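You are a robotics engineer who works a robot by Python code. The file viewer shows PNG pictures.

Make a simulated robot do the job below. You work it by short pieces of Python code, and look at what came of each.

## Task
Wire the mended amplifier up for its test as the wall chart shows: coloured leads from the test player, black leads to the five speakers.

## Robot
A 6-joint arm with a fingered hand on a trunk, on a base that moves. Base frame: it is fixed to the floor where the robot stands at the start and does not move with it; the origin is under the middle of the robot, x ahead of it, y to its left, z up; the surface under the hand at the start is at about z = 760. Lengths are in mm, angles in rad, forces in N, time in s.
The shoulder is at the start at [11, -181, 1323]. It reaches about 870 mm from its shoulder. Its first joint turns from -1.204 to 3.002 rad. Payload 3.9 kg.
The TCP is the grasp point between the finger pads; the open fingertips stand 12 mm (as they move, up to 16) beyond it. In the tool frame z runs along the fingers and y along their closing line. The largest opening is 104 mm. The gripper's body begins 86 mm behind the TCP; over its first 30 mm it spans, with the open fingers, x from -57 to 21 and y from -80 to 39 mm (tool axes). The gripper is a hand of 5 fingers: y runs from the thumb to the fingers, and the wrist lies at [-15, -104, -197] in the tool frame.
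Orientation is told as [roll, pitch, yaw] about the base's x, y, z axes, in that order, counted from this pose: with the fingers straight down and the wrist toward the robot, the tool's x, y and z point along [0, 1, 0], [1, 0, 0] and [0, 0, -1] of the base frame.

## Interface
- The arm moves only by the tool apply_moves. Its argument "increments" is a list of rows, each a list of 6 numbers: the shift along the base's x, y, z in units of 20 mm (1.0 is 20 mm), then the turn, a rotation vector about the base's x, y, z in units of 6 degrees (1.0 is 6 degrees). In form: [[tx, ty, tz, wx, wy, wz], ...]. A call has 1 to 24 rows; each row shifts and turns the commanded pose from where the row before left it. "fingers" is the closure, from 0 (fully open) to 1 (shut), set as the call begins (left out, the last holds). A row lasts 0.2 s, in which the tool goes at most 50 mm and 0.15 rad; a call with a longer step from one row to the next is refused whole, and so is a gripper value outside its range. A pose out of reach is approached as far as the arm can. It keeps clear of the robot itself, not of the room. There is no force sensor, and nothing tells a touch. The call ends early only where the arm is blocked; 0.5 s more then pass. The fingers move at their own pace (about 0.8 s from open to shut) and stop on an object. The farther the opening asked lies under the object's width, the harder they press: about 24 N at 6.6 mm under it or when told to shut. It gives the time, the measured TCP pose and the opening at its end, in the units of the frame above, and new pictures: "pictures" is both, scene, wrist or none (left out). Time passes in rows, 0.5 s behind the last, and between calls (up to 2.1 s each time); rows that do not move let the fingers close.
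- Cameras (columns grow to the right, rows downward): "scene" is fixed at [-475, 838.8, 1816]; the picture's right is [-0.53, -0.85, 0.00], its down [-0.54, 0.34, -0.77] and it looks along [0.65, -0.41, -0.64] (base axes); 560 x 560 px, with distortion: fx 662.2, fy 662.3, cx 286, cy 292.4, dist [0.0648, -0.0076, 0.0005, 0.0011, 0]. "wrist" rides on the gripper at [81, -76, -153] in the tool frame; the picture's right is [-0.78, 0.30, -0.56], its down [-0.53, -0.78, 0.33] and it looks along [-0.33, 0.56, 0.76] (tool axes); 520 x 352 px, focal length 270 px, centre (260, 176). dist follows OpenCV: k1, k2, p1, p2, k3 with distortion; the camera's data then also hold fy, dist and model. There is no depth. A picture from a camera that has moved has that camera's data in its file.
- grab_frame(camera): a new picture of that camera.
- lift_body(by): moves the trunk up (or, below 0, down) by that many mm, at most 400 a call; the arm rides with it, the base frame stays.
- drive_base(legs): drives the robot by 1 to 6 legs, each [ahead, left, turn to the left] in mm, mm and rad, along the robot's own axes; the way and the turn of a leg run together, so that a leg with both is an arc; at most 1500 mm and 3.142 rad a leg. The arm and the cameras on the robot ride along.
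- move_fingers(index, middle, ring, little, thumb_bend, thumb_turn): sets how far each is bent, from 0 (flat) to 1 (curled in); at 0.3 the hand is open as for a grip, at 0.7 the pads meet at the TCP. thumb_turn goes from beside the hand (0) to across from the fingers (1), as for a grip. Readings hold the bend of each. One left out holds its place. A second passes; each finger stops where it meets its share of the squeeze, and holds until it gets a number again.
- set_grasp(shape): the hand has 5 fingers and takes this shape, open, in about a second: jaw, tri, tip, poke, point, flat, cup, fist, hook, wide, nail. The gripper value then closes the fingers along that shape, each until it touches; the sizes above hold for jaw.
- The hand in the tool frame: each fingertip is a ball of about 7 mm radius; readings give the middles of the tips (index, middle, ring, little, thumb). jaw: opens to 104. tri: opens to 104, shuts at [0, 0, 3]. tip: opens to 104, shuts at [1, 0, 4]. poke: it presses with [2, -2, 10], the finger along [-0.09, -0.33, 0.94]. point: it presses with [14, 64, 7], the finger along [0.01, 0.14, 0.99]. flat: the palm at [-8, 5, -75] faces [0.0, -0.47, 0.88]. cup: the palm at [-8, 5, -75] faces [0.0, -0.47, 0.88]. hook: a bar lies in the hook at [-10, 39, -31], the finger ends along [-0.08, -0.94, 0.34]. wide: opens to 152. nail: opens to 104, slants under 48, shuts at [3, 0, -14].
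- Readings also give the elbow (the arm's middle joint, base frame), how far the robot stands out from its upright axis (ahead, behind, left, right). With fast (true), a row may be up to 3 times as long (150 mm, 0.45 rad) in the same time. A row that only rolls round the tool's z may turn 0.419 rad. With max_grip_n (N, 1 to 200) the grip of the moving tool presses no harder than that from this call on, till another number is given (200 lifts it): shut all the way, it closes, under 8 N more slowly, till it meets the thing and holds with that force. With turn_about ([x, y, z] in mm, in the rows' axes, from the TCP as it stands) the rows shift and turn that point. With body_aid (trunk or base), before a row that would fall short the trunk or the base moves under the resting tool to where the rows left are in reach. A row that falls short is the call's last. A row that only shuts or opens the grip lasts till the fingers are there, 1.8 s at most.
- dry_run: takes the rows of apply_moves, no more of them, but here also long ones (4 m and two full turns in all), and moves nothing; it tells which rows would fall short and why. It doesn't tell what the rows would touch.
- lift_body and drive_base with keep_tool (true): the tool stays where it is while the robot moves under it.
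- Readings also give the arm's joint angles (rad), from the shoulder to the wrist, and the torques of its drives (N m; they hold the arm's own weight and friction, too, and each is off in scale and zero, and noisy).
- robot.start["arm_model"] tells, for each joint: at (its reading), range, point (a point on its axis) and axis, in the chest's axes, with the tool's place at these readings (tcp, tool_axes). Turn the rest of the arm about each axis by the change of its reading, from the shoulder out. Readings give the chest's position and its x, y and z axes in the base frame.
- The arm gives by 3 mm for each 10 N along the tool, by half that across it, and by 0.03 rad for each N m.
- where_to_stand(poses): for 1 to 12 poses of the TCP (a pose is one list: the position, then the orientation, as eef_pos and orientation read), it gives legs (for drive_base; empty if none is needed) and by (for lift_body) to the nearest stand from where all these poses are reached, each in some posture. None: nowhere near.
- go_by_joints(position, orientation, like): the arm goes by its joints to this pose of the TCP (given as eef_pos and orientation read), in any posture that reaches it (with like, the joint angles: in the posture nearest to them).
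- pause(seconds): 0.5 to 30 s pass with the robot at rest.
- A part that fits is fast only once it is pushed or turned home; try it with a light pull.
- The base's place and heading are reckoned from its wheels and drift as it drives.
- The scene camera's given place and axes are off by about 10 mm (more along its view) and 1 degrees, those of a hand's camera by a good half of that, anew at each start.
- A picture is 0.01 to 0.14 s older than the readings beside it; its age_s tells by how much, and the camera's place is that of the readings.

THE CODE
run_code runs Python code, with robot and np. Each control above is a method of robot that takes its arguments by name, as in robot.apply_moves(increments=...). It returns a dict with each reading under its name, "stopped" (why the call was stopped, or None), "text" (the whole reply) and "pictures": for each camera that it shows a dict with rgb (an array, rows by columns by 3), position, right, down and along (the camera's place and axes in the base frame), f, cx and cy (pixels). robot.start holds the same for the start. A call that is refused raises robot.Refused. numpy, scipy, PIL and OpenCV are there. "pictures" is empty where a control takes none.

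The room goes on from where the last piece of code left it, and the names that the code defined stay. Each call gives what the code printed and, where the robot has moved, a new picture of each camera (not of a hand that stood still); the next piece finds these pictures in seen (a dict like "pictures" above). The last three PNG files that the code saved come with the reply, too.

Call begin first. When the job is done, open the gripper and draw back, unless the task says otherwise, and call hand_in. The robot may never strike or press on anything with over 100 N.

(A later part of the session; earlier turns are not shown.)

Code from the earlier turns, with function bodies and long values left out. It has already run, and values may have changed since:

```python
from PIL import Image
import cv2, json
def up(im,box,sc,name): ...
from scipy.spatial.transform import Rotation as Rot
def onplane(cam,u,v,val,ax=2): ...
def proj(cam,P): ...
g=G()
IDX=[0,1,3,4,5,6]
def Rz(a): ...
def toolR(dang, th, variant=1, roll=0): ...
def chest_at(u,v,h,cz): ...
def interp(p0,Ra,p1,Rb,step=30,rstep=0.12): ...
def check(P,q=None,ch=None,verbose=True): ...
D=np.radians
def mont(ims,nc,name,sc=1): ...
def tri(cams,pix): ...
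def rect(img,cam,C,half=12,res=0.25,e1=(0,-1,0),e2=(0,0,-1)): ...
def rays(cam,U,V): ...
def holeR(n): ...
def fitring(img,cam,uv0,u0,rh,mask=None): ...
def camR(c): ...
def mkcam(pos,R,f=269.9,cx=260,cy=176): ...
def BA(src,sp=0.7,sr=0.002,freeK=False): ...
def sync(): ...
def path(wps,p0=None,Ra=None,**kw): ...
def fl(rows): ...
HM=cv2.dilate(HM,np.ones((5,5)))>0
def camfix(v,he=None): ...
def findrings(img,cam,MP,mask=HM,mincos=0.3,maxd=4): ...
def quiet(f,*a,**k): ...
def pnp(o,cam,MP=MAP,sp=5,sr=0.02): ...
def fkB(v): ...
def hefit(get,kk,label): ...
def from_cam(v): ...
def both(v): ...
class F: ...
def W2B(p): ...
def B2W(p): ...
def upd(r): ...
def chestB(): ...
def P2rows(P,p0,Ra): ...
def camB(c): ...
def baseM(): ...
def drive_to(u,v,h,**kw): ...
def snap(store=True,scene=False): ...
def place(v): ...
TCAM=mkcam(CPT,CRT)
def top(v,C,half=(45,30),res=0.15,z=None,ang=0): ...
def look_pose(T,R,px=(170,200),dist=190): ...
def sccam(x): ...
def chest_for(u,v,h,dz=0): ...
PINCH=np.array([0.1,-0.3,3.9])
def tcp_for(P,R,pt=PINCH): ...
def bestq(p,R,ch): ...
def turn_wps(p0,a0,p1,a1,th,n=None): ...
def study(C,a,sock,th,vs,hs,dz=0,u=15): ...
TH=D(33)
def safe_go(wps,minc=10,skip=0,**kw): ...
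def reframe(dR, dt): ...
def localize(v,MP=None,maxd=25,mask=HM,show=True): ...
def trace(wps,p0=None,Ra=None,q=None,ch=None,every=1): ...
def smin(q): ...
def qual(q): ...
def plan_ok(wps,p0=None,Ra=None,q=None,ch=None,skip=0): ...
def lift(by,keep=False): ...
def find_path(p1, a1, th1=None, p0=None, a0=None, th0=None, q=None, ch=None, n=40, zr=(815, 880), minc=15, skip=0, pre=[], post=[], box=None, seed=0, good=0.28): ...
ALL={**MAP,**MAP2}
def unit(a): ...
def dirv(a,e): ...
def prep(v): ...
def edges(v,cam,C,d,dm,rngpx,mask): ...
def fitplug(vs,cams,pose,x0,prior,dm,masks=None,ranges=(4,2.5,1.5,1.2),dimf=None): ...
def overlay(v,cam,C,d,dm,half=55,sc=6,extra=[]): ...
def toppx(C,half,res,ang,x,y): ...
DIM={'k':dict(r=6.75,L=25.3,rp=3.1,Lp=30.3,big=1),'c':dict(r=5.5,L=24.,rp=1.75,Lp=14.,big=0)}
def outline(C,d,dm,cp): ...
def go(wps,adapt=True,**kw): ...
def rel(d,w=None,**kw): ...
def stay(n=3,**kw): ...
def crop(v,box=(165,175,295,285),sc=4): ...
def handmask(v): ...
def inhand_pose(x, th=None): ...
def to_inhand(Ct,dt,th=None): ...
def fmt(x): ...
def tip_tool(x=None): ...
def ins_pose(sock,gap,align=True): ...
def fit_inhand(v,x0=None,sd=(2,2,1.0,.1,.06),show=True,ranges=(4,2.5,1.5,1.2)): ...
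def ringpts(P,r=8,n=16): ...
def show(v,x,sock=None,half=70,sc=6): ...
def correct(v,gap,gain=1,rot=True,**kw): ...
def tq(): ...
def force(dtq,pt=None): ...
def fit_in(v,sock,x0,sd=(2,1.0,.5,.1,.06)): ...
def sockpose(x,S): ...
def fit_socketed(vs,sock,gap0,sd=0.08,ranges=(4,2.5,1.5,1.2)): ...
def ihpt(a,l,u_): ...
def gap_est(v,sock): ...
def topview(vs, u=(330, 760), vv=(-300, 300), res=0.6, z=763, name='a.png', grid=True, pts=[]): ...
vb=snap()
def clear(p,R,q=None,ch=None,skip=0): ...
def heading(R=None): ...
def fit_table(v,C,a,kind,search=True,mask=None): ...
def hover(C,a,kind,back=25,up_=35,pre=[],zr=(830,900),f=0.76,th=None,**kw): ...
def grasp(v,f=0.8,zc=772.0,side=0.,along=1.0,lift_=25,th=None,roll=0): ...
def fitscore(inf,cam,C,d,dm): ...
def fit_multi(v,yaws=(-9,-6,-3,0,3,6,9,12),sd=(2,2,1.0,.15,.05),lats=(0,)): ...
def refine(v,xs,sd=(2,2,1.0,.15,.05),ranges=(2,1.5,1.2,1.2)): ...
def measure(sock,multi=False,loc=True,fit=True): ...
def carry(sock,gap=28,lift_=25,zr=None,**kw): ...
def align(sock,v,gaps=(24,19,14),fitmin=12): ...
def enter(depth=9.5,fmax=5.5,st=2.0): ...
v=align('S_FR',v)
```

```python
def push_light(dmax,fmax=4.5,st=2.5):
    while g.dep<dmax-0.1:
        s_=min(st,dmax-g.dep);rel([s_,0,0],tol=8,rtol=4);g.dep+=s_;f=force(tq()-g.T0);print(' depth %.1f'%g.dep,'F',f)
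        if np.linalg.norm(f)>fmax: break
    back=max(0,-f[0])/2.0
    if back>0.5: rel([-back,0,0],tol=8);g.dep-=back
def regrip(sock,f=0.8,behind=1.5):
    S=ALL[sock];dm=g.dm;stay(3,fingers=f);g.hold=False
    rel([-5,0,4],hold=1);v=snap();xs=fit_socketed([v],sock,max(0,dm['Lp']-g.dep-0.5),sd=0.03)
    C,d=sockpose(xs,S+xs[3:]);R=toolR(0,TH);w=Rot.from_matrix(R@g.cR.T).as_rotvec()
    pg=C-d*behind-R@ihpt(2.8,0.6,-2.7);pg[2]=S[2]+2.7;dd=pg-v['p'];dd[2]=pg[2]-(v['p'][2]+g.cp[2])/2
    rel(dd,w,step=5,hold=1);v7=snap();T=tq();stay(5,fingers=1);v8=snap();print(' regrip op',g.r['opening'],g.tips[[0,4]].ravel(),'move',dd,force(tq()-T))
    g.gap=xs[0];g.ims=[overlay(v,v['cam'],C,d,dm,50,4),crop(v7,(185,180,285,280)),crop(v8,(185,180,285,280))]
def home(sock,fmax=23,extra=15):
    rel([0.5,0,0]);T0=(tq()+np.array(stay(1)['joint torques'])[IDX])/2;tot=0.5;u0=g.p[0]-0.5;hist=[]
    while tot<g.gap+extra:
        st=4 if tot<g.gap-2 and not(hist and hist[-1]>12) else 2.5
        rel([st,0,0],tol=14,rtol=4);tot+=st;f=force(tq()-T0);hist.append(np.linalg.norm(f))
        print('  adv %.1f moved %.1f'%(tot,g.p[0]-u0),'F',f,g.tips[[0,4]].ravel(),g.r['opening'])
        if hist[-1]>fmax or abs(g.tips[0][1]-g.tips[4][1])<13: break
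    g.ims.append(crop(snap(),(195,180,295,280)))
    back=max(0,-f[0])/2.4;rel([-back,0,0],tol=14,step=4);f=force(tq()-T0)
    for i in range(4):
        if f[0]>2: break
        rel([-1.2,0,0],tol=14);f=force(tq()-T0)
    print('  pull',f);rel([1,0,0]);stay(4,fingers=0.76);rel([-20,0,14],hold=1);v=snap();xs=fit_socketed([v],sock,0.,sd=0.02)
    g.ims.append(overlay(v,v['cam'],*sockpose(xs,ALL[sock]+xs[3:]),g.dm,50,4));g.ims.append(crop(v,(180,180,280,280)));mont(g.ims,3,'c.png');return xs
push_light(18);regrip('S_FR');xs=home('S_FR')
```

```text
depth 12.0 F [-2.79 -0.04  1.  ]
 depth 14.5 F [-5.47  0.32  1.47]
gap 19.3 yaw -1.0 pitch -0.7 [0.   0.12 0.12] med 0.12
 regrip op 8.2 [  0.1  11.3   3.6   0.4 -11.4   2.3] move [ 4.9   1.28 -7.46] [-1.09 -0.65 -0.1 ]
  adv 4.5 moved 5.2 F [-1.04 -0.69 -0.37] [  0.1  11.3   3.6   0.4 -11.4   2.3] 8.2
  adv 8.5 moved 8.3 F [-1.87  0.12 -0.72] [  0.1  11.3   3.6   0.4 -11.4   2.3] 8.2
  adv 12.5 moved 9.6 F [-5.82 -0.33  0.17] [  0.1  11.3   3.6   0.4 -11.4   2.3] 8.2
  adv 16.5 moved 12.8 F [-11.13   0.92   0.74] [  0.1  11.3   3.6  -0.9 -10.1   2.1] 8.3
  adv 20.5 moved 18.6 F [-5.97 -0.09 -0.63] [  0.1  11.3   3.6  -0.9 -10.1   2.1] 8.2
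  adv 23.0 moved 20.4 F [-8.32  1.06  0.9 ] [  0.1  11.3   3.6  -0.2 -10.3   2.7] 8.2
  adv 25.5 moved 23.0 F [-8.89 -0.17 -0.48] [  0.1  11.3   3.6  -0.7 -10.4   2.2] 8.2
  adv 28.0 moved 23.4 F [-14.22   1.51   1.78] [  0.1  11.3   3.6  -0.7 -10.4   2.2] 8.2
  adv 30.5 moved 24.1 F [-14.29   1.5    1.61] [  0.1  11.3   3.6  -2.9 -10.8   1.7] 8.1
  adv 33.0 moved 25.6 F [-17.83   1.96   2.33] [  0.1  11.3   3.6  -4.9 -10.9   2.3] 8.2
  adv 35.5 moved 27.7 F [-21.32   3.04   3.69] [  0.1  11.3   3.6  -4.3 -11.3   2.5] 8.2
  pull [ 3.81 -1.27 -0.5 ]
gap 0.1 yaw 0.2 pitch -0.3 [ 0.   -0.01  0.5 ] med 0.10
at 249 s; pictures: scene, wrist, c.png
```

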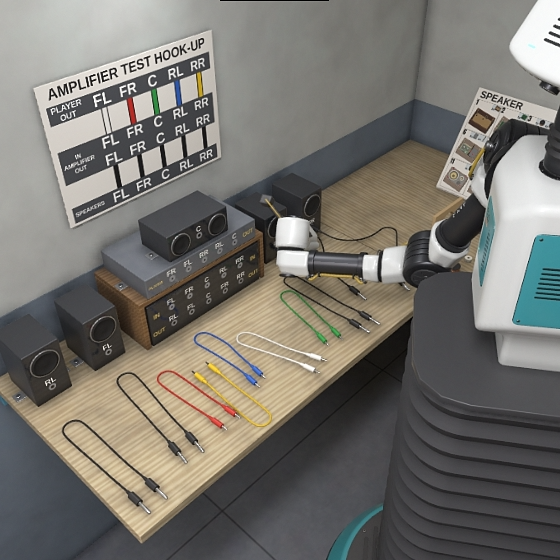

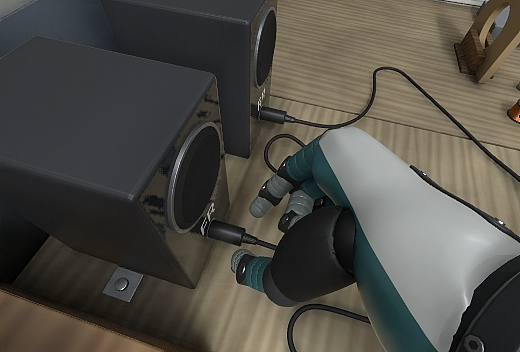

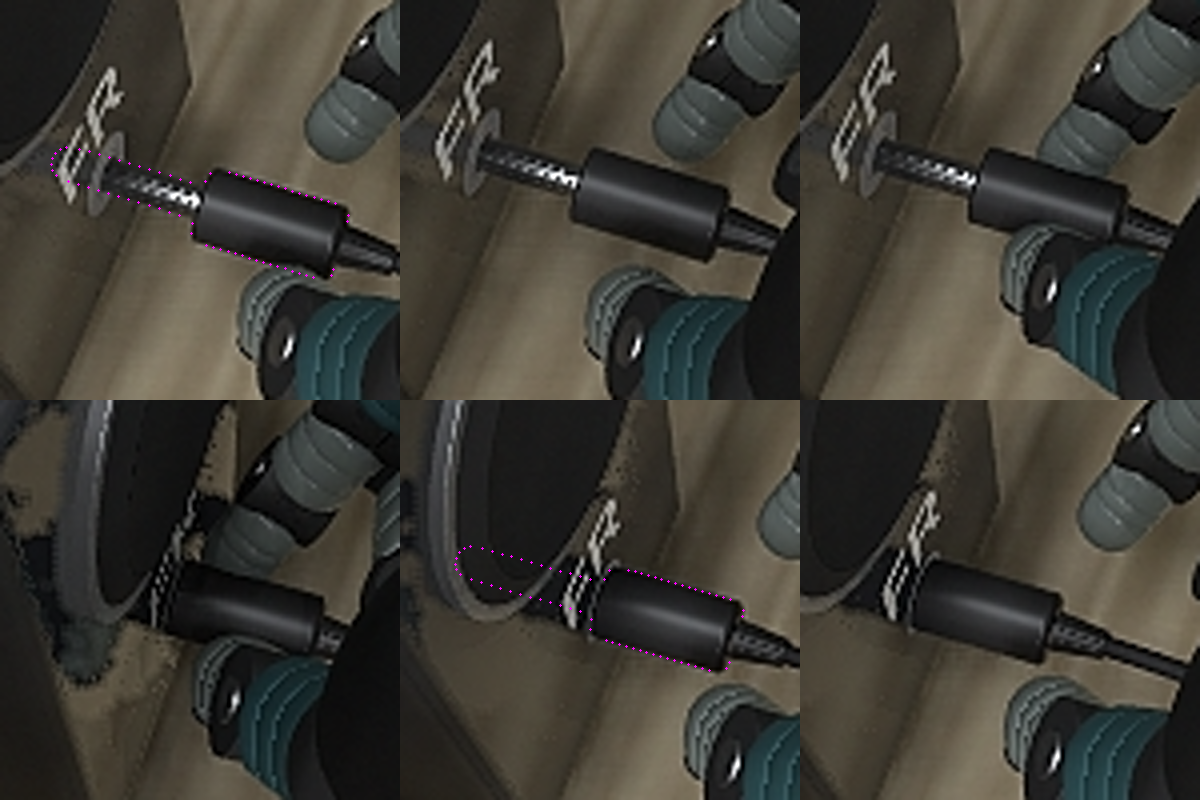

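```python
g.done['S_FR']='k'
TH2=D(40)
def regrip(sock,f=0.8,behind=2.0,th=None,gap0=None,opened=False):
    th=TH2 if th is None else th
    S=ALL[sock];dm=g.dm
    if not opened: stay(3,fingers=f);g.hold=False;rel([-5,0,4],hold=1)
    v=snap();xs=fit_socketed([v],sock,max(0,dm['Lp']-g.dep-2) if gap0 is None else gap0,sd=0.03)
    C,d=sockpose(xs,S+xs[3:]);R=toolR(0,th);w=Rot.from_matrix(R@g.cR.T).as_rotvec()
    pg=C-d*behind-R@np.array([0.3,-0.4,3.2]);pg[2]=S[2]-(R@np.array([0.3,-0.4,3.2]))[2];dd=pg-v['p'];dd[2]=pg[2]-(v['p'][2]+g.cp[2])/2
    rel(dd,w,step=5,rstep=0.05,hold=1);v7=snap();T=tq();stay(5,fingers=1);v8=snap();print(' regrip op',g.r['opening'],g.tips[[0,4]].ravel(),'move',dd,force(tq()-T))
    g.gap=xs[0];g.ims=[overlay(v,v['cam'],C,d,dm,50,4),crop(v7,(185,180,285,280)),crop(v8,(185,180,285,280))]
def home(sock,fmax=23,extra=15,fend=16):
    rel([0.5,0,0]);T0=(tq()+np.array(stay(1)['joint torques'])[IDX])/2;tot=0.5;u0=g.p[0]-0.5;hist=[]
    while tot<g.gap+extra:
        st=4 if tot<g.gap-2 and not(hist and hist[-1]>12) else 2.5
        rel([st,0,0],tol=14,rtol=4);tot+=st;f=force(tq()-T0,PINCH);hist.append(np.linalg.norm(f));mv=g.p[0]-u0
        print('  adv %.1f moved %.1f'%(tot,mv),'F',f,g.tips[[0,4]].ravel(),g.r['opening'])
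        if hist[-1]>fmax or abs(g.tips[0][1]-g.tips[4][1])<12 or (mv>g.gap+5 and hist[-1]>fend): break
    g.ims.append(crop(snap(),(195,180,295,280)))
    back=max(0,-f[0])/2.6;rel([-back,0,0],tol=14,step=4);f=force(tq()-T0,PINCH)
    for i in range(5):
        if f[0]>1.8: break
        rel([-1.2,0,0],tol=14);f=force(tq()-T0,PINCH)
    print('  pull',f);rel([1,0,0]);stay(4,fingers=0.77);rel([-20,0,14],hold=1);v=snap();xs=fit_socketed([v],sock,0.,sd=0.02)
    g.ims.append(overlay(v,v['cam'],*sockpose(xs,ALL[sock]+xs[3:]),g.dm,50,4));g.ims.append(crop(v,(180,180,280,280)));mont(g.ims,3,'c.png');return xs
v=hover([407,-1],D(180),'k',pre=[(g.cp+[-45,0,45],g.cR)])
```

```text
path q 0.26 (24.5, 7, 0) [array([646., -64., 853.]), array([572.,   1., 845.]), array([550., -37., 835.]), array([434.,  -1., 830.]), array([434.,  -1., 805.])]
table fit [407.53  -1.75] 180.3 deg score 39.9
at 256 s; pictures: scene, wrist, a.png
```

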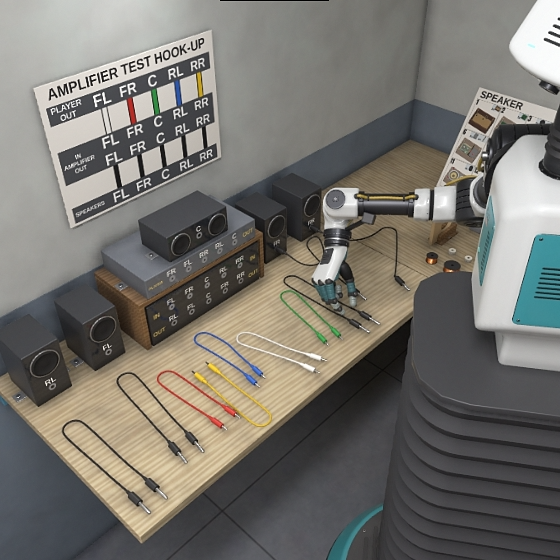

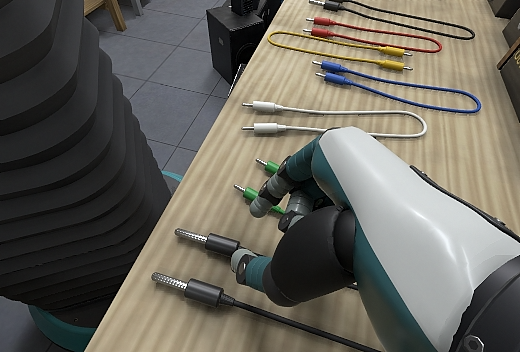

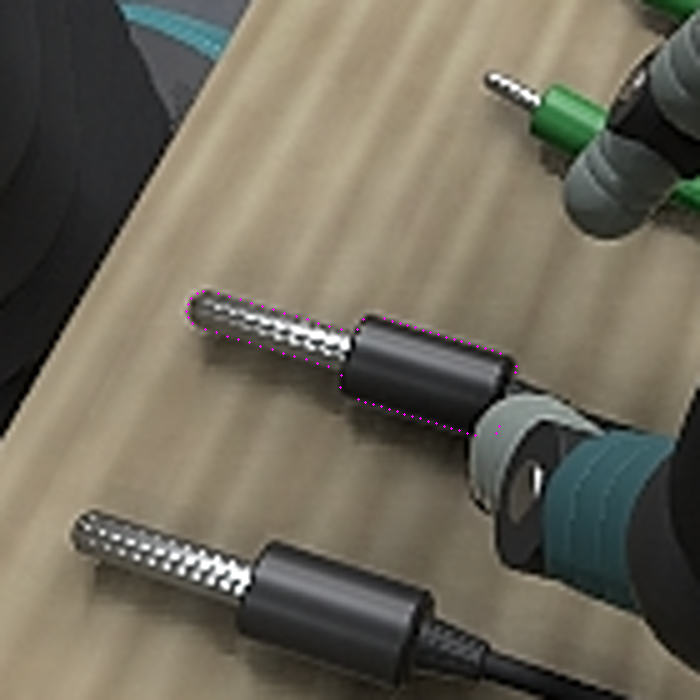

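```python
for px in [(214,68),(233,86),(160,25),(120,30)]: print('floor',onplane(v['cam'],*px,0))
def grasp(v,f=0.8,zc=772.0,side=0.,along=1.0,lift_=25,th=None,roll=0):
    th=TH if th is None else th
    C,a,kind=g.tgt;dm=DIM[kind];g.dm=dm;R=toolR(a,th,1,roll)
    w=Rot.from_matrix(R@v['R'].T).as_rotvec()*0.5+Rot.from_matrix(R@g.cR.T).as_rotvec()*0.5
    tgt=C-dirv(a,0)*along+dirv(a+np.pi/2,0)*side-R@np.array([0.3,-0.3,3.7]);d=tgt-v['p']
    zt=(v['p'][2]+g.cp[2])/2
    rel([d[0],d[1],zc+17-zt],w,step=15,hold=1,fingers=f)
    va=snap();C2,a2=fit_table(va,C,a,kind,search=False)
    tgt=C2-dirv(a,0)*along+dirv(a+np.pi/2,0)*side-R@np.array([0.3,-0.3,3.7]);d=tgt-va['p'];print(' fine',d[:2],'z',va['p'][2],g.cp[2])
    if np.linalg.norm(d[:2])>3.5: raise RuntimeError('fit disagrees')
    rel([d[0]*.8,d[1]*.8,-6],step=6);rel([0,0,-11],step=4,hold=1,tol=7);v1=snap()
    stay(5,fingers=1.0);v2=snap();print(' shut: op',g.r['opening'],g.tips[[0,4]].ravel(),'z %.1f %.1f %.1f'%(v1['p'][2],v2['p'][2],g.cp[2]))
    zz=(v1['p'][2]+v2['p'][2])/2
    p=v2['p'].copy();x0=to_inhand(v2['R'].T@(C2-p),v2['R'].T@dirv(a2,0));x0[2]+=p[2]-zz;x0[1]=1.2;x0[3]=0;print(' on bench',fmt(x0))
    rel([0,0,lift_],step=5,hold=2);v3=snap();g.ih0=x0.copy();g.ih=x0;g.hold=True
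    print(' lifted: op',g.r['opening'],g.tips[[0,4]].ravel());g.ih=fit_multi(v3)
    mont([crop(w,(180,180,280,280)) for w in (v1,v2)]+[show(v3,g.ih,None,50,4)],3,'b.png')
    if abs(g.tips[0][1]-g.tips[4][1])<14: raise RuntimeError('nothing held')
    return v3
def transit(bv,z=835,u=580,rv=-185,lift_=25,a1=0,**kw):
    b=baseM();wps=find_path([u,b[1]+rv,z],a1,pre=[(g.cp+[0,0,lift_],g.cR)] if lift_ else [],skip=2,minc=12,zr=(815,max(880,z+20)),**kw);go(wps,step=20,rstep=0.1)
    drive_to(15,bv,0.6)
v=grasp(v)
transit(196+190)
stay(2);localize(snap())
v=carry('OUT_C',lift_=0)
```

```text
floor [-210.81 1295.17    0.  ]
floor [ -40.96 1166.7     0.  ]
floor [-771.3  1654.83    0.  ]
floor [-992.08 1496.13    0.  ]
table fit [408.63  -1.59] 180.1 deg score 31.6
 fine [-0.16 -0.22] z 790.0551546985876 788.3794025140616
 shut: op 9.3 [  1.5  11.4   3.6   0.4 -10.4   1.7] z 772.7 772.8 771.4
 on bench C [ 4.    1.2  -5.96] yaw 0.0 pitch 0.4
 lifted: op 9.2 [  1.5  11.4   3.6   0.4 -10.4   1.7]
multi score 29.1 C [ 4.63 -0.71 -5.94] yaw 4.4 pitch 0.5
path q 0.34 (63.1, 50, 5) [array([413.,  -3., 821.]), array([481., 103., 823.]), array([529., -50., 823.]), array([580., -73., 835.])]
base [ 18.71 392.27   0.6 ] tcp [585.33 204.02 836.53]
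loc 11 rings shift [-0.61 -5.37] 0.11 deg res 0.07 view dev [-0.   -0.    0.36] vs cmd [-0.55 -0.05 -0.05] [ 0.07  0.02 -0.03]
path q 0.34 (30.5, 50, 0) [array([589., 196., 824.]), array([592., 193., 811.]), array([617., 193., 796.])]
multi score 3.1 C [ 5.5   1.95 -5.96] yaw 5.9 pitch 0.5
C [ 5.45  1.96 -5.95] yaw 5.9 pitch 0.9 tipz -5.2 sc 3 | rings ['OUT_FL', 'OUT_C', 'OUT_FR', 'OUT_RR', 'IN_FR', 'IN_C', 'IN_RL', 'IN_RR', 'P_RR'] 0.07 tip-sock [-28.06   3.62  -1.47] dir 6.0 0.8 | p-cmd [-0.66  0.11  0.08] op 0.0
at 276 s; pictures: scene, wrist, b.png, a.png
```

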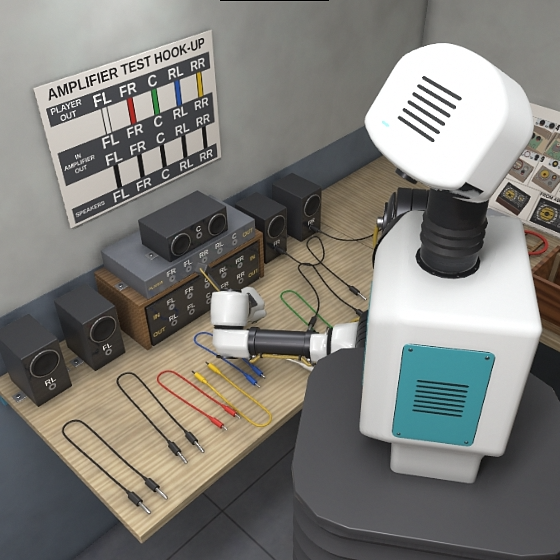

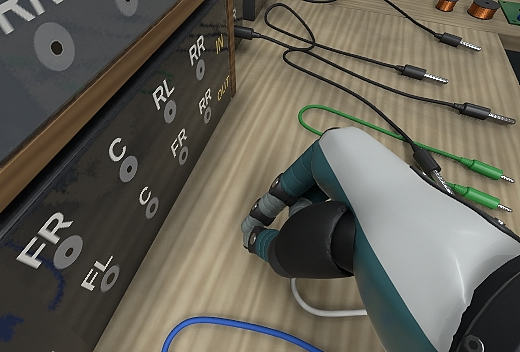

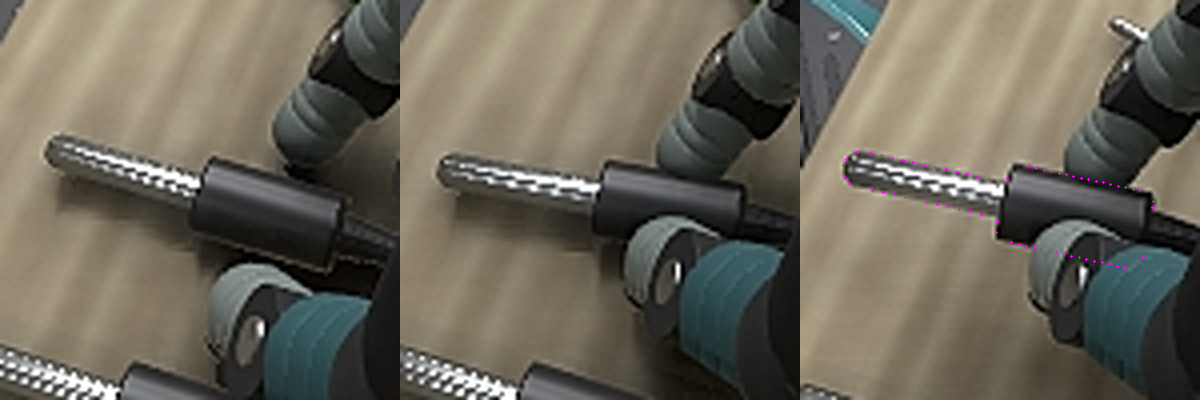

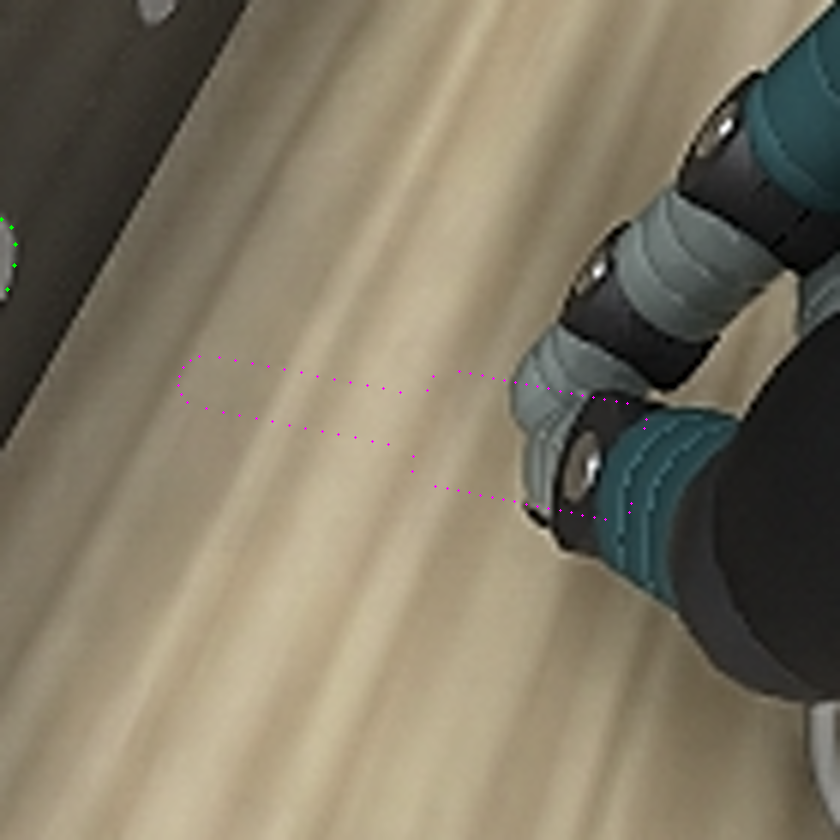

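```python
g.hold=False
stay(3,fingers=0.76)
wps=find_path([540,130,880],D(60),pre=[(g.cp+[-20,0,40],g.cR)],zr=(850,900));go(wps,hold=1);va=snap()
drive_to(15,200,0.6)
wps=find_path([510,20,870],D(150),zr=(850,900));go(wps,hold=2);vb=snap();localize(vb)
safe_go([(np.array([510,-110,870.]),toolR(D(160),TH))],hold=2);vc=snap()
topview([vb,vc],vv=(-300,300))
```

```text
Traceback (most recent call last):
  File "code51", line 4, in <module>
    wps=find_path([540,130,880],D(60),pre=[(g.cp+[-20,0,40],g.cR)],zr=(850,900));go(wps,hold=1);va=snap()
  File "code26", line 32, in find_path
    if best[1] is None: raise RuntimeError('no path')
                        ^^^^^^^^^^^^^^^^^^^^^^^^^^^^^
RuntimeError: no path
at 278 s; pictures: scene, wrist
```

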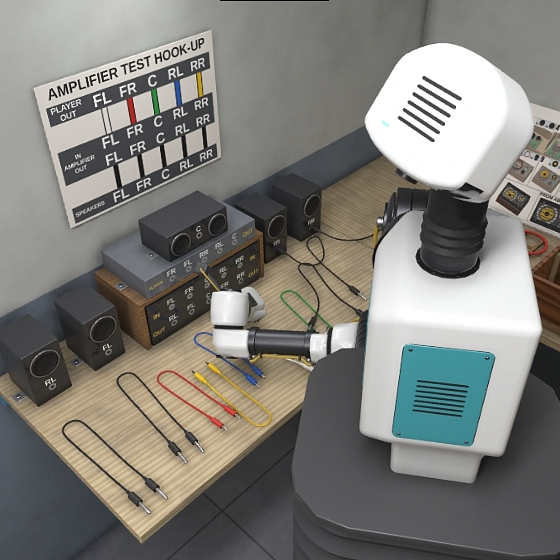

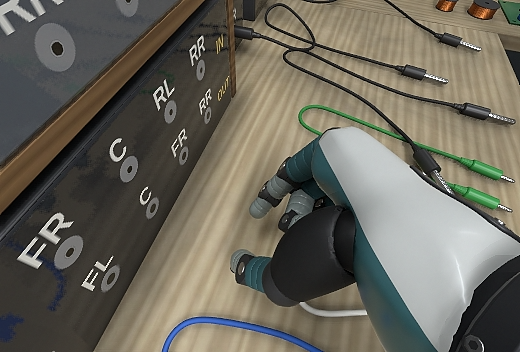

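```python
v=snap();A=onplane(v['cam'],427,162,768);B_=onplane(v['cam'],450,194,765);print(A,np.degrees(np.arctan2(*(B_-A)[1::-1])))
safe_go([(g.cp+[-30,0,50],g.cR)])
drive_to(15,190,0.6)
wps=find_path([520,50,850],D(145),zr=(840,900));go(wps,hold=2);vb=snap();localize(vb)
safe_go([(np.array([510,-20,850.]),toolR(D(160),TH))],hold=2);vc=snap()
topview([vb,vc],u=(330,700),vv=(-200,250),res=0.4)
```

```text
[477.88  61.42 768.  ] 123.66389777919446
base [ 17.54 186.24   0.6 ] tcp [582.57  -8.57 845.83]
path q 0.30 (14.0, 2, 0) [array([577.,  78., 858.]), array([635., -14., 845.]), array([520.,  50., 850.])]
loc 7 rings shift [0.11 2.31] -0.11 deg res 0.07 view dev [ 0.   0.  -0.5] vs cmd [-0.43  2.19 -1.26] [-0.03 -0.04  0.02]
at 288 s; pictures: scene, wrist, a.png
```

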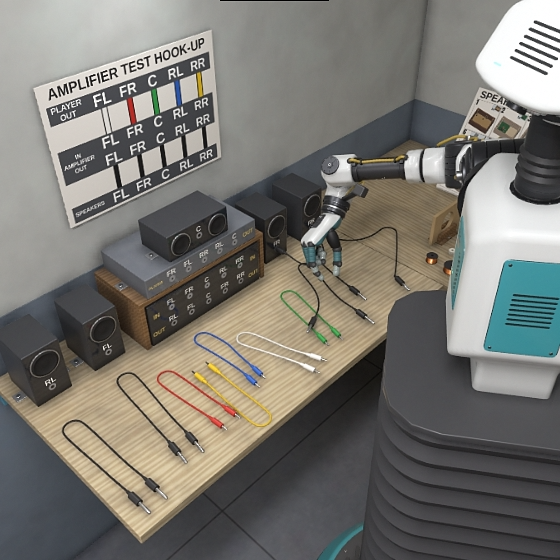

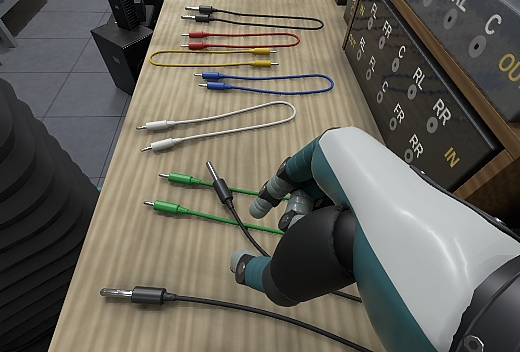

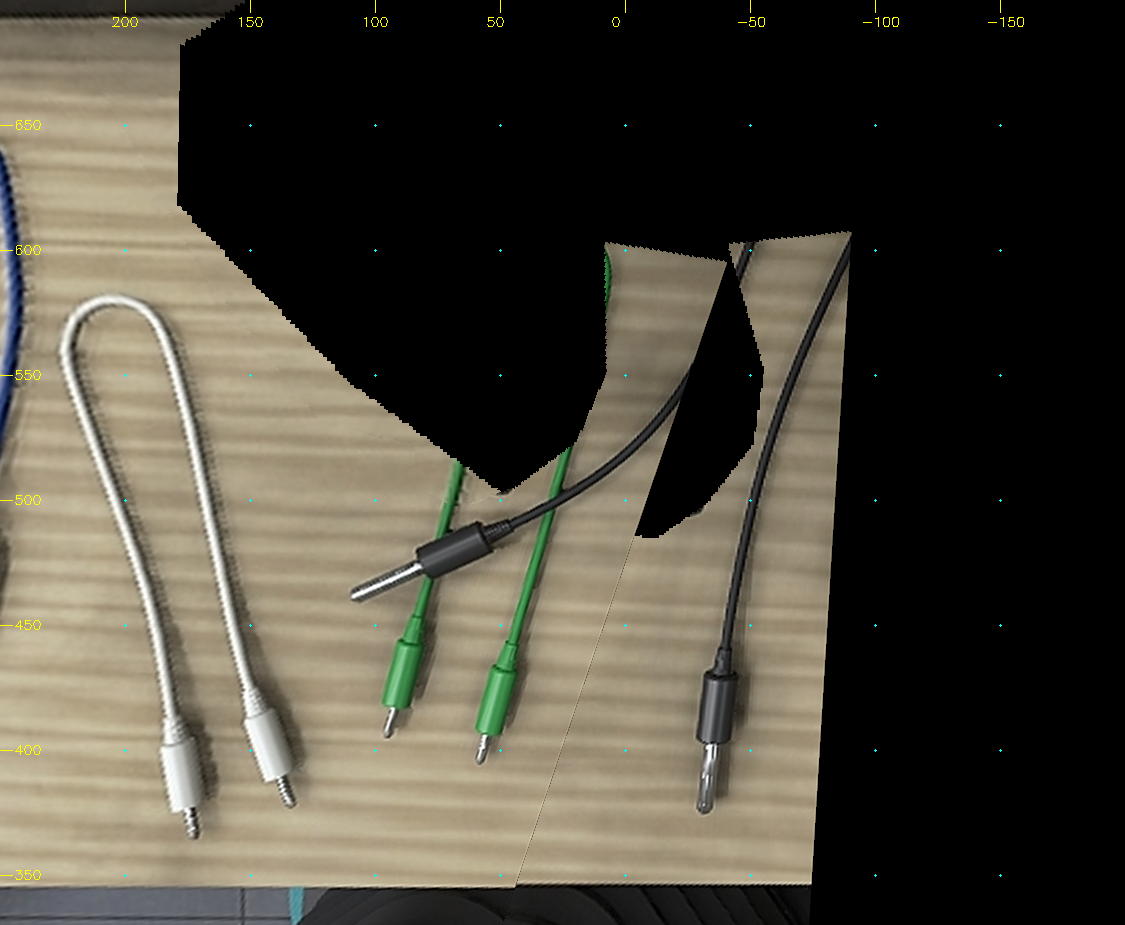

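```python
for w in (vb,vc): place(w)
up(v['rgb'],(225,0,425,130),6,'a.png')
def fit_free(vs,C,a,kind,e=0,zs=1.5):
    best=None
    for s1 in (-3,0,3):
      for s2 in (-2,0,2):
        c0=np.array(C,float)+s1*dirv(a,0)+s2*dirv(a+np.pi/2,0)
        x,inf=fitplug(vs,[w['cam'] for w in vs],lambda x:(x[:3],dirv(x[3],x[4])),[*c0,a,e],lambda x:np.r_[(x[2]-C[2])/zs,(x[4]-e)/0.08],DIM[kind],[handmask(w) for w in vs])
        sc=sum(fitscore(dict(E=[E]),w['cam'],x[:3],dirv(x[3],x[4]),DIM[kind]) for E,w in zip(inf['E'],vs))
        if best is None or sc>best[0]: best=(sc,x)
    sc,x=best;print('free fit',x[:3],np.degrees(x[3:]),'score %.0f'%sc);return x
safe_go([(np.array([505,25,815.]),toolR(D(125),TH))],hold=2,skip=2);vd=snap()
x=fit_free([vb,vc,vd],[479,64,768.5],D(114),'k',D(6))
mont([overlay(w,w['cam'],x[:3],dirv(x[3],x[4]),DIM['k'],50,4) for w in (vb,vc,vd)],3,'b.png')
up(robot.grab_frame(camera='scene')['pictures']['scene']['rgb'],(260,215,420,350),7,'c.png')
```

```text
free fit [481.01  64.12 771.54] [114.8    3.25] score 120
at 290 s; pictures: scene, wrist, a.png, b.png, c.png
```

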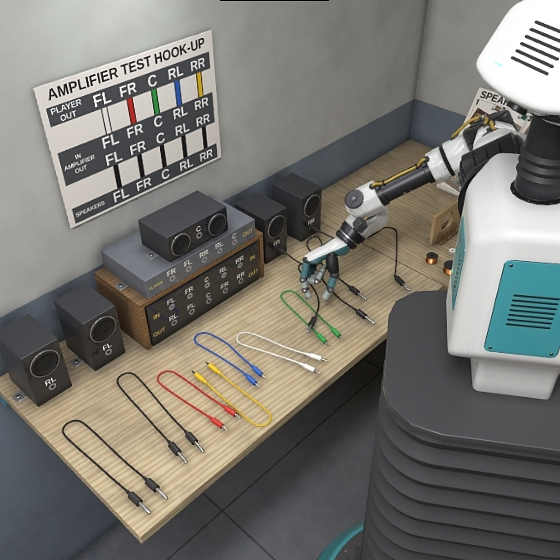

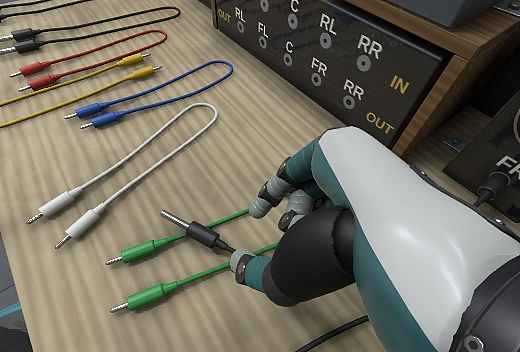

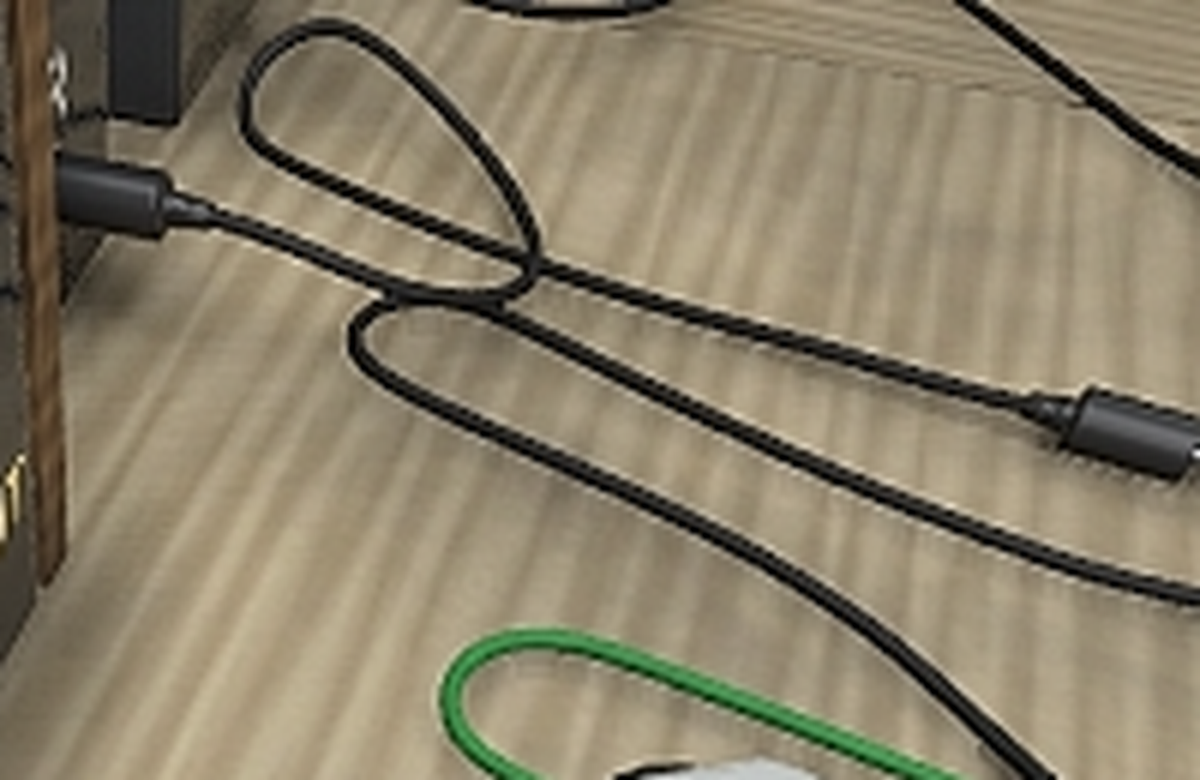

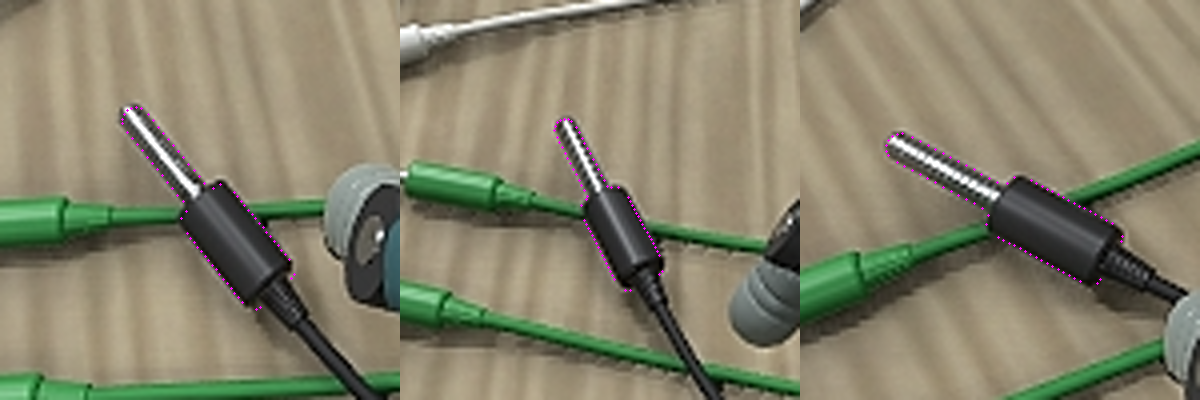

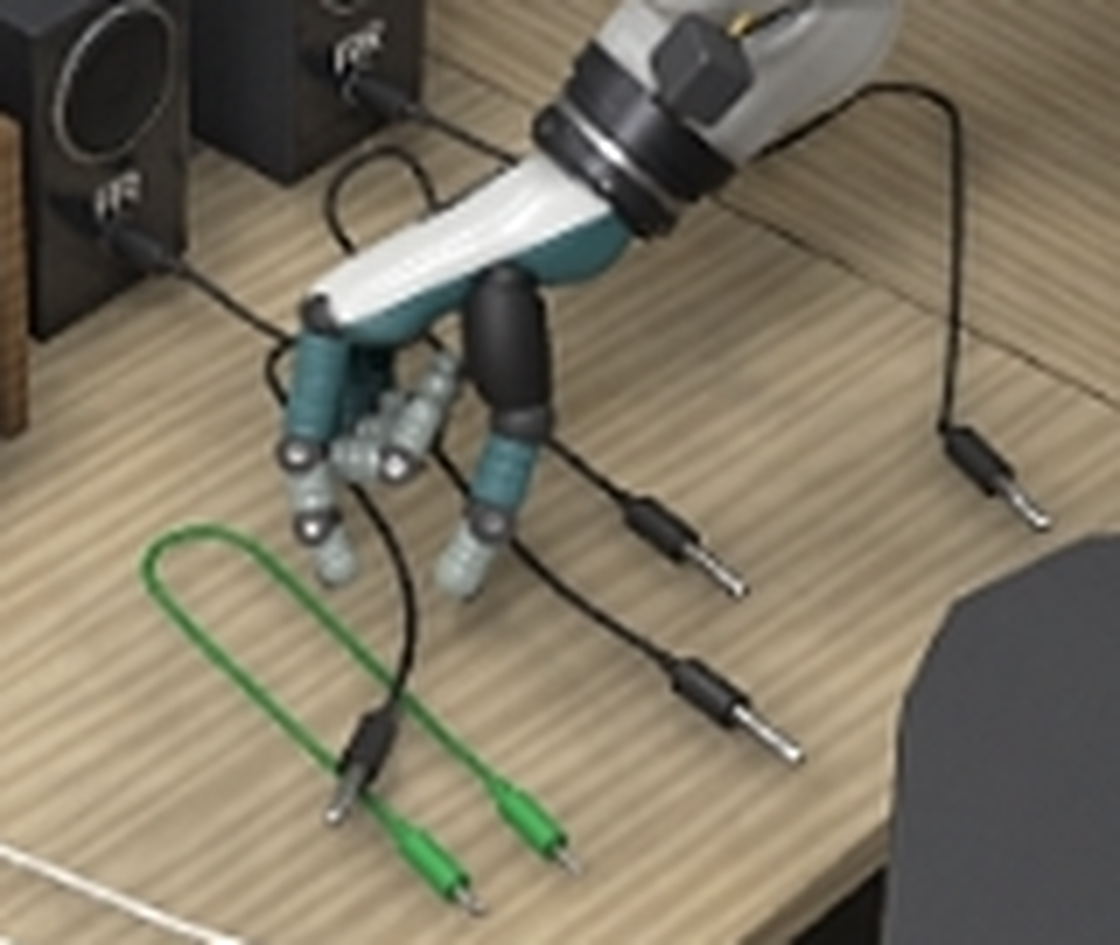

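```python
g.e=0
def fit_table(v,C,a,kind,search=True,mask=None):
    dm=DIM[kind];z=C[2];e_=g.e;mask=handmask(v) if mask is None else mask;best=None
    offs=[(0,0,0)]+([(s1,s2,0) for s1 in(-4,0,4) for s2 in(-3,0,3) if (s1,s2)!=(0,0)]+[(0,0,.1),(0,0,-.1)] if search else [(0,1.2,0),(0,-1.2,0)])
    for s1,s2,s3 in offs:
        c0=np.array(C[:2])+s1*dirv(a,0)[:2]+s2*dirv(a+np.pi/2,0)[:2]
        x,inf=fitplug([v],[v['cam']],lambda x:(np.array([x[0],x[1],z]),dirv(x[2],e_)),[*c0,a+s3],lambda x:np.zeros(0),dm,[mask])
        sc=fitscore(inf,v['cam'],np.r_[x[:2],z],dirv(x[2],e_),dm)
        if best is None or sc>best[0]: best=(sc,x,inf)
    sc,x,inf=best;print('table fit',x[:2],'%.1f deg score %.1f'%(np.degrees(x[2]),sc));return np.r_[x[:2],z],x[2]
def grasp(v,f=0.8,zc=772.0,side=0.,along=1.0,lift_=25,th=None,roll=0,N=12):
    th=TH if th is None else th
    C,a,kind=g.tgt;dm=DIM[kind];g.dm=dm;R=toolR(a,th,1,roll)
    w=Rot.from_matrix(R@v['R'].T).as_rotvec()*0.5+Rot.from_matrix(R@g.cR.T).as_rotvec()*0.5
    tgt=C-dirv(a,0)*along+dirv(a+np.pi/2,0)*side-R@np.array([0.3,-0.3,3.7]);d=tgt-v['p']
    zt=(v['p'][2]+g.cp[2])/2
    rel([d[0],d[1],zc+17-zt],w,step=15,hold=1,fingers=f)
    va=snap();C2,a2=fit_table(va,C,a,kind,search=False)
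    tgt=C2-dirv(a,0)*along+dirv(a+np.pi/2,0)*side-R@np.array([0.3,-0.3,3.7]);d=tgt-va['p'];print(' fine',d[:2],'z %.1f %.1f'%(va['p'][2],g.cp[2]))
    if np.linalg.norm(d[:2])>3.5: raise RuntimeError('fit disagrees')
    rel([d[0]*.8,d[1]*.8,-6],step=6);rel([0,0,-11],step=4,hold=1,tol=7);v1=snap()
    stay(6,fingers=1.0,max_grip_n=N);v2=snap();print(' shut: op',g.r['opening'],g.tips[[0,4]].ravel(),'z %.1f %.1f %.1f'%(v1['p'][2],v2['p'][2],g.cp[2]))
    zz=(v1['p'][2]+v2['p'][2])/2
    p=v2['p'].copy();x0=to_inhand(v2['R'].T@(C2-p),v2['R'].T@dirv(a2,g.e));x0[2]+=p[2]-zz;x0[1]=0.8;x0[3]=0;print(' on bench',fmt(x0))
    rel([0,0,lift_],step=5,hold=2);v3=snap();g.ih0=x0.copy();g.ih=x0;g.hold=True
    print(' lifted: op',g.r['opening'],g.tips[[0,4]].ravel());g.ih=fit_multi(v3)
    mont([crop(w,(180,180,280,280)) for w in (v1,v2)]+[show(v3,g.ih,None,50,4)],3,'b.png')
    if abs(g.tips[0][1]-g.tips[4][1])<14: raise RuntimeError('nothing held')
    return v3
def go_watch(wps,n=4,**kw):
    P=path(wps,step=20,rstep=0.1);ims=[]
    for i in range(0,len(P),n):
        go(P[i:i+n],step=21,rstep=0.11,**kw);v=snap(False);ims.append(crop(v,(180,190,290,270),2))
        sep=abs(g.tips[0][1]-g.tips[4][1]);print('   ',g.p.round(0),'%.0f'%np.degrees(heading()),g.tips[[0,4]].ravel(),g.r['opening'])
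        if sep<14: mont(ims,6,'c.png');raise RuntimeError('lost it')
    mont(ims,6,'c.png')
def transit(bv,z=835,u=580,rv=-185,lift_=25,a1=0,**kw):
    b=baseM();wps=find_path([u,b[1]+rv,z],a1,pre=[(g.cp+[0,0,lift_],g.cR)] if lift_ else [],skip=2,minc=12,zr=(815,max(880,z+20)),**kw);go_watch(wps)
    if bv is not None: drive_to(15,bv,0.6)
g.tgt=(np.array([481,64.1,771.]),D(114.8),'k');g.e=D(3.5)
v=grasp(vd,zc=773.5,along=2.0);g.e=0
transit(None,lift_=15)
```

```text
table fit [481.24  64.06] 114.7 deg score 30.8
 fine [0.52 0.6 ] z 790.7 790.4
 shut: op 2.7 [ 1.4 12.6  5.  -0.2 -9.6  3. ] z 773.7 774.6 773.4
 on bench C [ 4.37  0.8  -3.15] yaw 0.0 pitch 3.2
 lifted: op 2.4 [ 1.4 11.8  4.7 -0.2 -9.6  3. ]
multi score 29.9 C [ 4.97 -0.87 -3.14] yaw 5.6 pitch 3.2
path q 0.25 (56.5, 6, 5) [array([484.,  60., 813.]), array([532.,  32., 824.]), array([580.,   5., 835.])]
    [496.  53. 818.] 99 [ 1.4 11.8  4.7 -0.2 -9.6  3. ] 2.4
    [513.  43. 821.] 78 [ 1.4 11.8  4.7 -0.2 -9.6  3. ] 2.4
    [531.  33. 824.] 57 [ 1.4 11.8  4.7 -0.2 -9.6  3. ] 2.4
    [549.  23. 828.] 36 [ 1.4 11.8  4.7 -0.2 -9.6  3. ] 2.4
    [566.  13. 833.] 16 [ 1.4 11.8  4.7 -0.2 -9.6  3. ] 2.3
    [581.   4. 835.] -0 [ 1.4 11.8  4.7 -0.2 -9.6  3. ] 2.3
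at 306 s; pictures: scene, wrist, b.png, c.png
```

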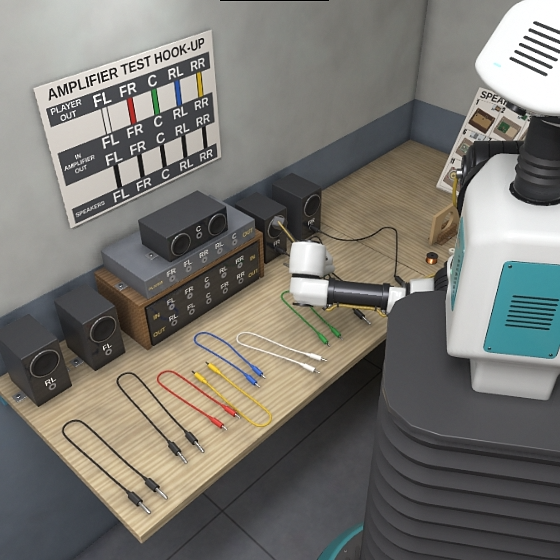

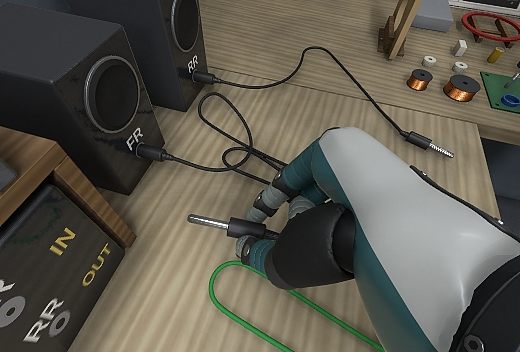

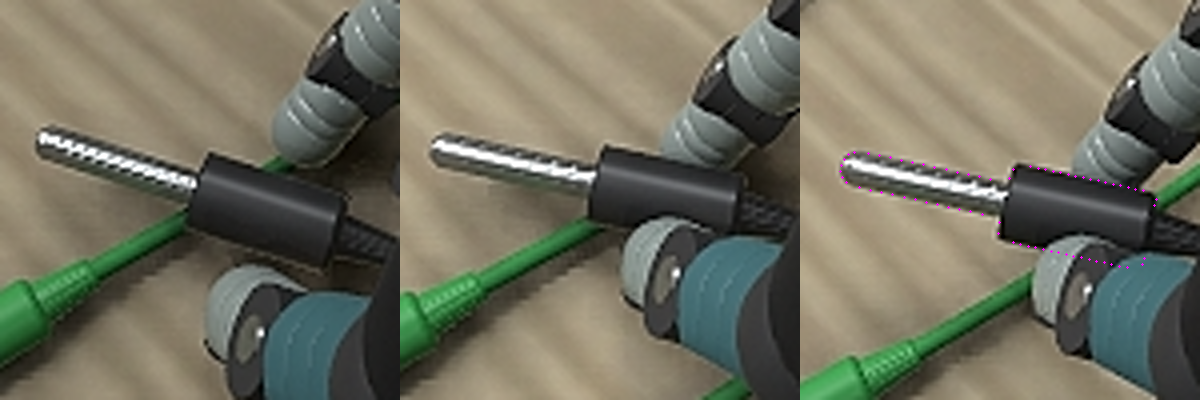

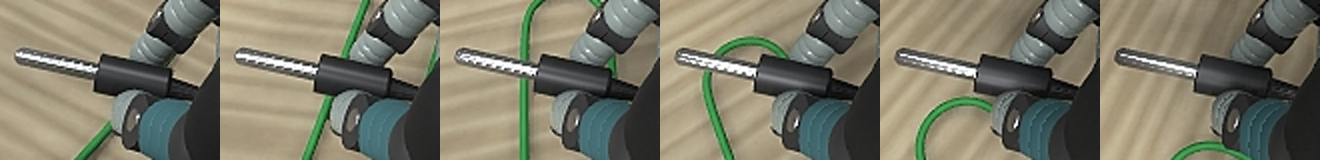

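```python
def held():
    if abs(g.tips[0][1]-g.tips[4][1])<14: raise RuntimeError('lost it')
def carry(sock,gap=28,lift_=25,zr=None,**kw):
    p,R=ins_pose(sock,gap,False);zr=zr or (815,max(880,p[2]+20))
    if heading()>0.3:
        wps=find_path(p+[-25,0,15],0,pre=[(g.cp+[0,0,lift_],g.cR)] if lift_ else [],post=[(p,R)],skip=2,minc=12,zr=zr,**kw);go_watch(wps)
    else: safe_go([(p+[-10,0,8],R),(p,R)],skip=2,minc=8,step=15)
    stay(2);held();v=measure(sock,True);g.ih=v['x'];Image.fromarray(show(v,v['x'],sock)).save('a.png');return v
def align(sock,v,gaps=(24,19,14),fitmin=15):
    correct(v,gaps[0]);cum=np.zeros(3);xs=[];vs=[]
    for i,gp in enumerate(gaps):
        held();v=measure(sock);vs.append((v,cum.copy()))
        if v['score']>=fitmin:
            if xs:
                a,b=proj(TCAM,[tip_tool(v['x']),tip_tool(g.ih)])
                if np.linalg.norm(a-b)>1.0: xs=[];print(' plug shifted in hand')
            xs.append(v['x'])
        if xs: g.ih=np.mean(xs,0)
        est=np.mean([w.get('pm',w['p'])+w.get('Rm',w['R'])@tip_tool()-ALL[sock]+cum-c for w,c in vs],0)
        nxt=gaps[i+1] if i+1<len(gaps) else 3.5
        d=-est-[nxt,0,0];rel(d,step=6,hold=1);cum+=d
    v=measure(sock,fit=False);Image.fromarray(show(v,g.ih,sock,55,6)).save('a.png');g.dep=-3.5;return v
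drive_to(15,386,0.6);stay(2);held();localize(snap())
v=carry('OUT_C')
v=align('OUT_C',v);f=enter()
```

```text
base [ 10.74 384.26   0.59] tcp [576.25 201.65 834.33]
loc 11 rings shift [-0.45 -0.3 ] 0.18 deg res 0.08 view dev [-0.   -0.    0.61] vs cmd [ 1.45 -1.33  0.14] [-0.01  0.01  0.02]
multi score 32.1 C [ 4.81 -0.8  -3.16] yaw 5.7 pitch 3.2
C [ 4.79 -0.78 -3.08] yaw 5.6 pitch 2.7 tipz -1.0 sc 31 | rings ['OUT_FL', 'OUT_C', 'OUT_FR', 'OUT_RR', 'IN_FR', 'IN_C', 'IN_RL', 'IN_RR', 'P_RR'] 0.13 tip-sock [-27.22  -0.33   0.53] dir 5.7 2.6 | p-cmd [ 1.   -0.58  0.75] op 2.3
C [ 4.79 -0.77 -3.03] yaw 5.8 pitch 2.8 tipz -0.9 sc 32 | rings ['OUT_FL', 'OUT_C', 'OUT_FR', 'OUT_RR', 'IN_FR', 'IN_C', 'IN_RL', 'IN_RR', 'P_RR'] 0.28 tip-sock [-23.81  -0.07  -1.48] dir 0.3 -0.0 | p-cmd [ 1.31 -0.76 -0.75] op 2.3
C [ 4.54 -0.58 -2.62] yaw 4.4 pitch 2.3 tipz -0.9 sc 33 | rings ['OUT_FL', 'OUT_C', 'OUT_FR', 'OUT_RR', 'IN_FR', 'IN_C', 'IN_RL', 'IN_RR'] 0.20 tip-sock [-18.59  -1.37   0.17] dir -1.1 -0.5 | p-cmd [ 1.94 -1.23 -0.62] op 1.9
 plug shifted in hand
C [ 4.63 -0.7  -2.89] yaw 4.5 pitch 2.4 tipz -1.1 sc 34 | rings ['OUT_FL', 'OUT_C', 'OUT_FR', 'OUT_RR', 'IN_FR', 'IN_C', 'IN_RL', 'IN_RR', 'P_RR'] 0.12 tip-sock [-14.15   0.06   0.64] dir -1.0 -0.4 | p-cmd [ 1.31 -0.94  0.14] op 1.9
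C [ 4.59 -0.64 -2.75] yaw 4.4 pitch 2.3 tipz -1.0 sc 0 | rings ['OUT_FL', 'OUT_FR', 'IN_FR', 'IN_C', 'IN_RL', 'IN_RR', 'P_RR'] 0.24 tip-sock [-3.42 -0.24  0.49] dir -1.1 -0.4 | p-cmd [ 1.48 -1.26  0.05] op 1.9
 depth -0.5 F [-1.12  0.39  0.76] p-cmd [ 1.42 -1.9  -0.03]
 depth 1.5 F [ 0.2  -0.58 -0.39] p-cmd [ 0.96 -2.25 -1.35]
 depth 3.5 F [-1.4   0.45  0.81] p-cmd [ 1.23 -1.94 -0.42]
 depth 5.5 F [-1.    0.21  0.6 ] p-cmd [ 1.08 -0.9  -0.39]
 depth 7.5 F [-0.09 -0.28 -0.33] p-cmd [ 0.94 -1.8   0.42]
 depth 9.5 F [-1.06  0.28  0.24] p-cmd [ 0.32 -0.63  0.26]
at 318 s; pictures: scene, wrist, a.png, b.png
```

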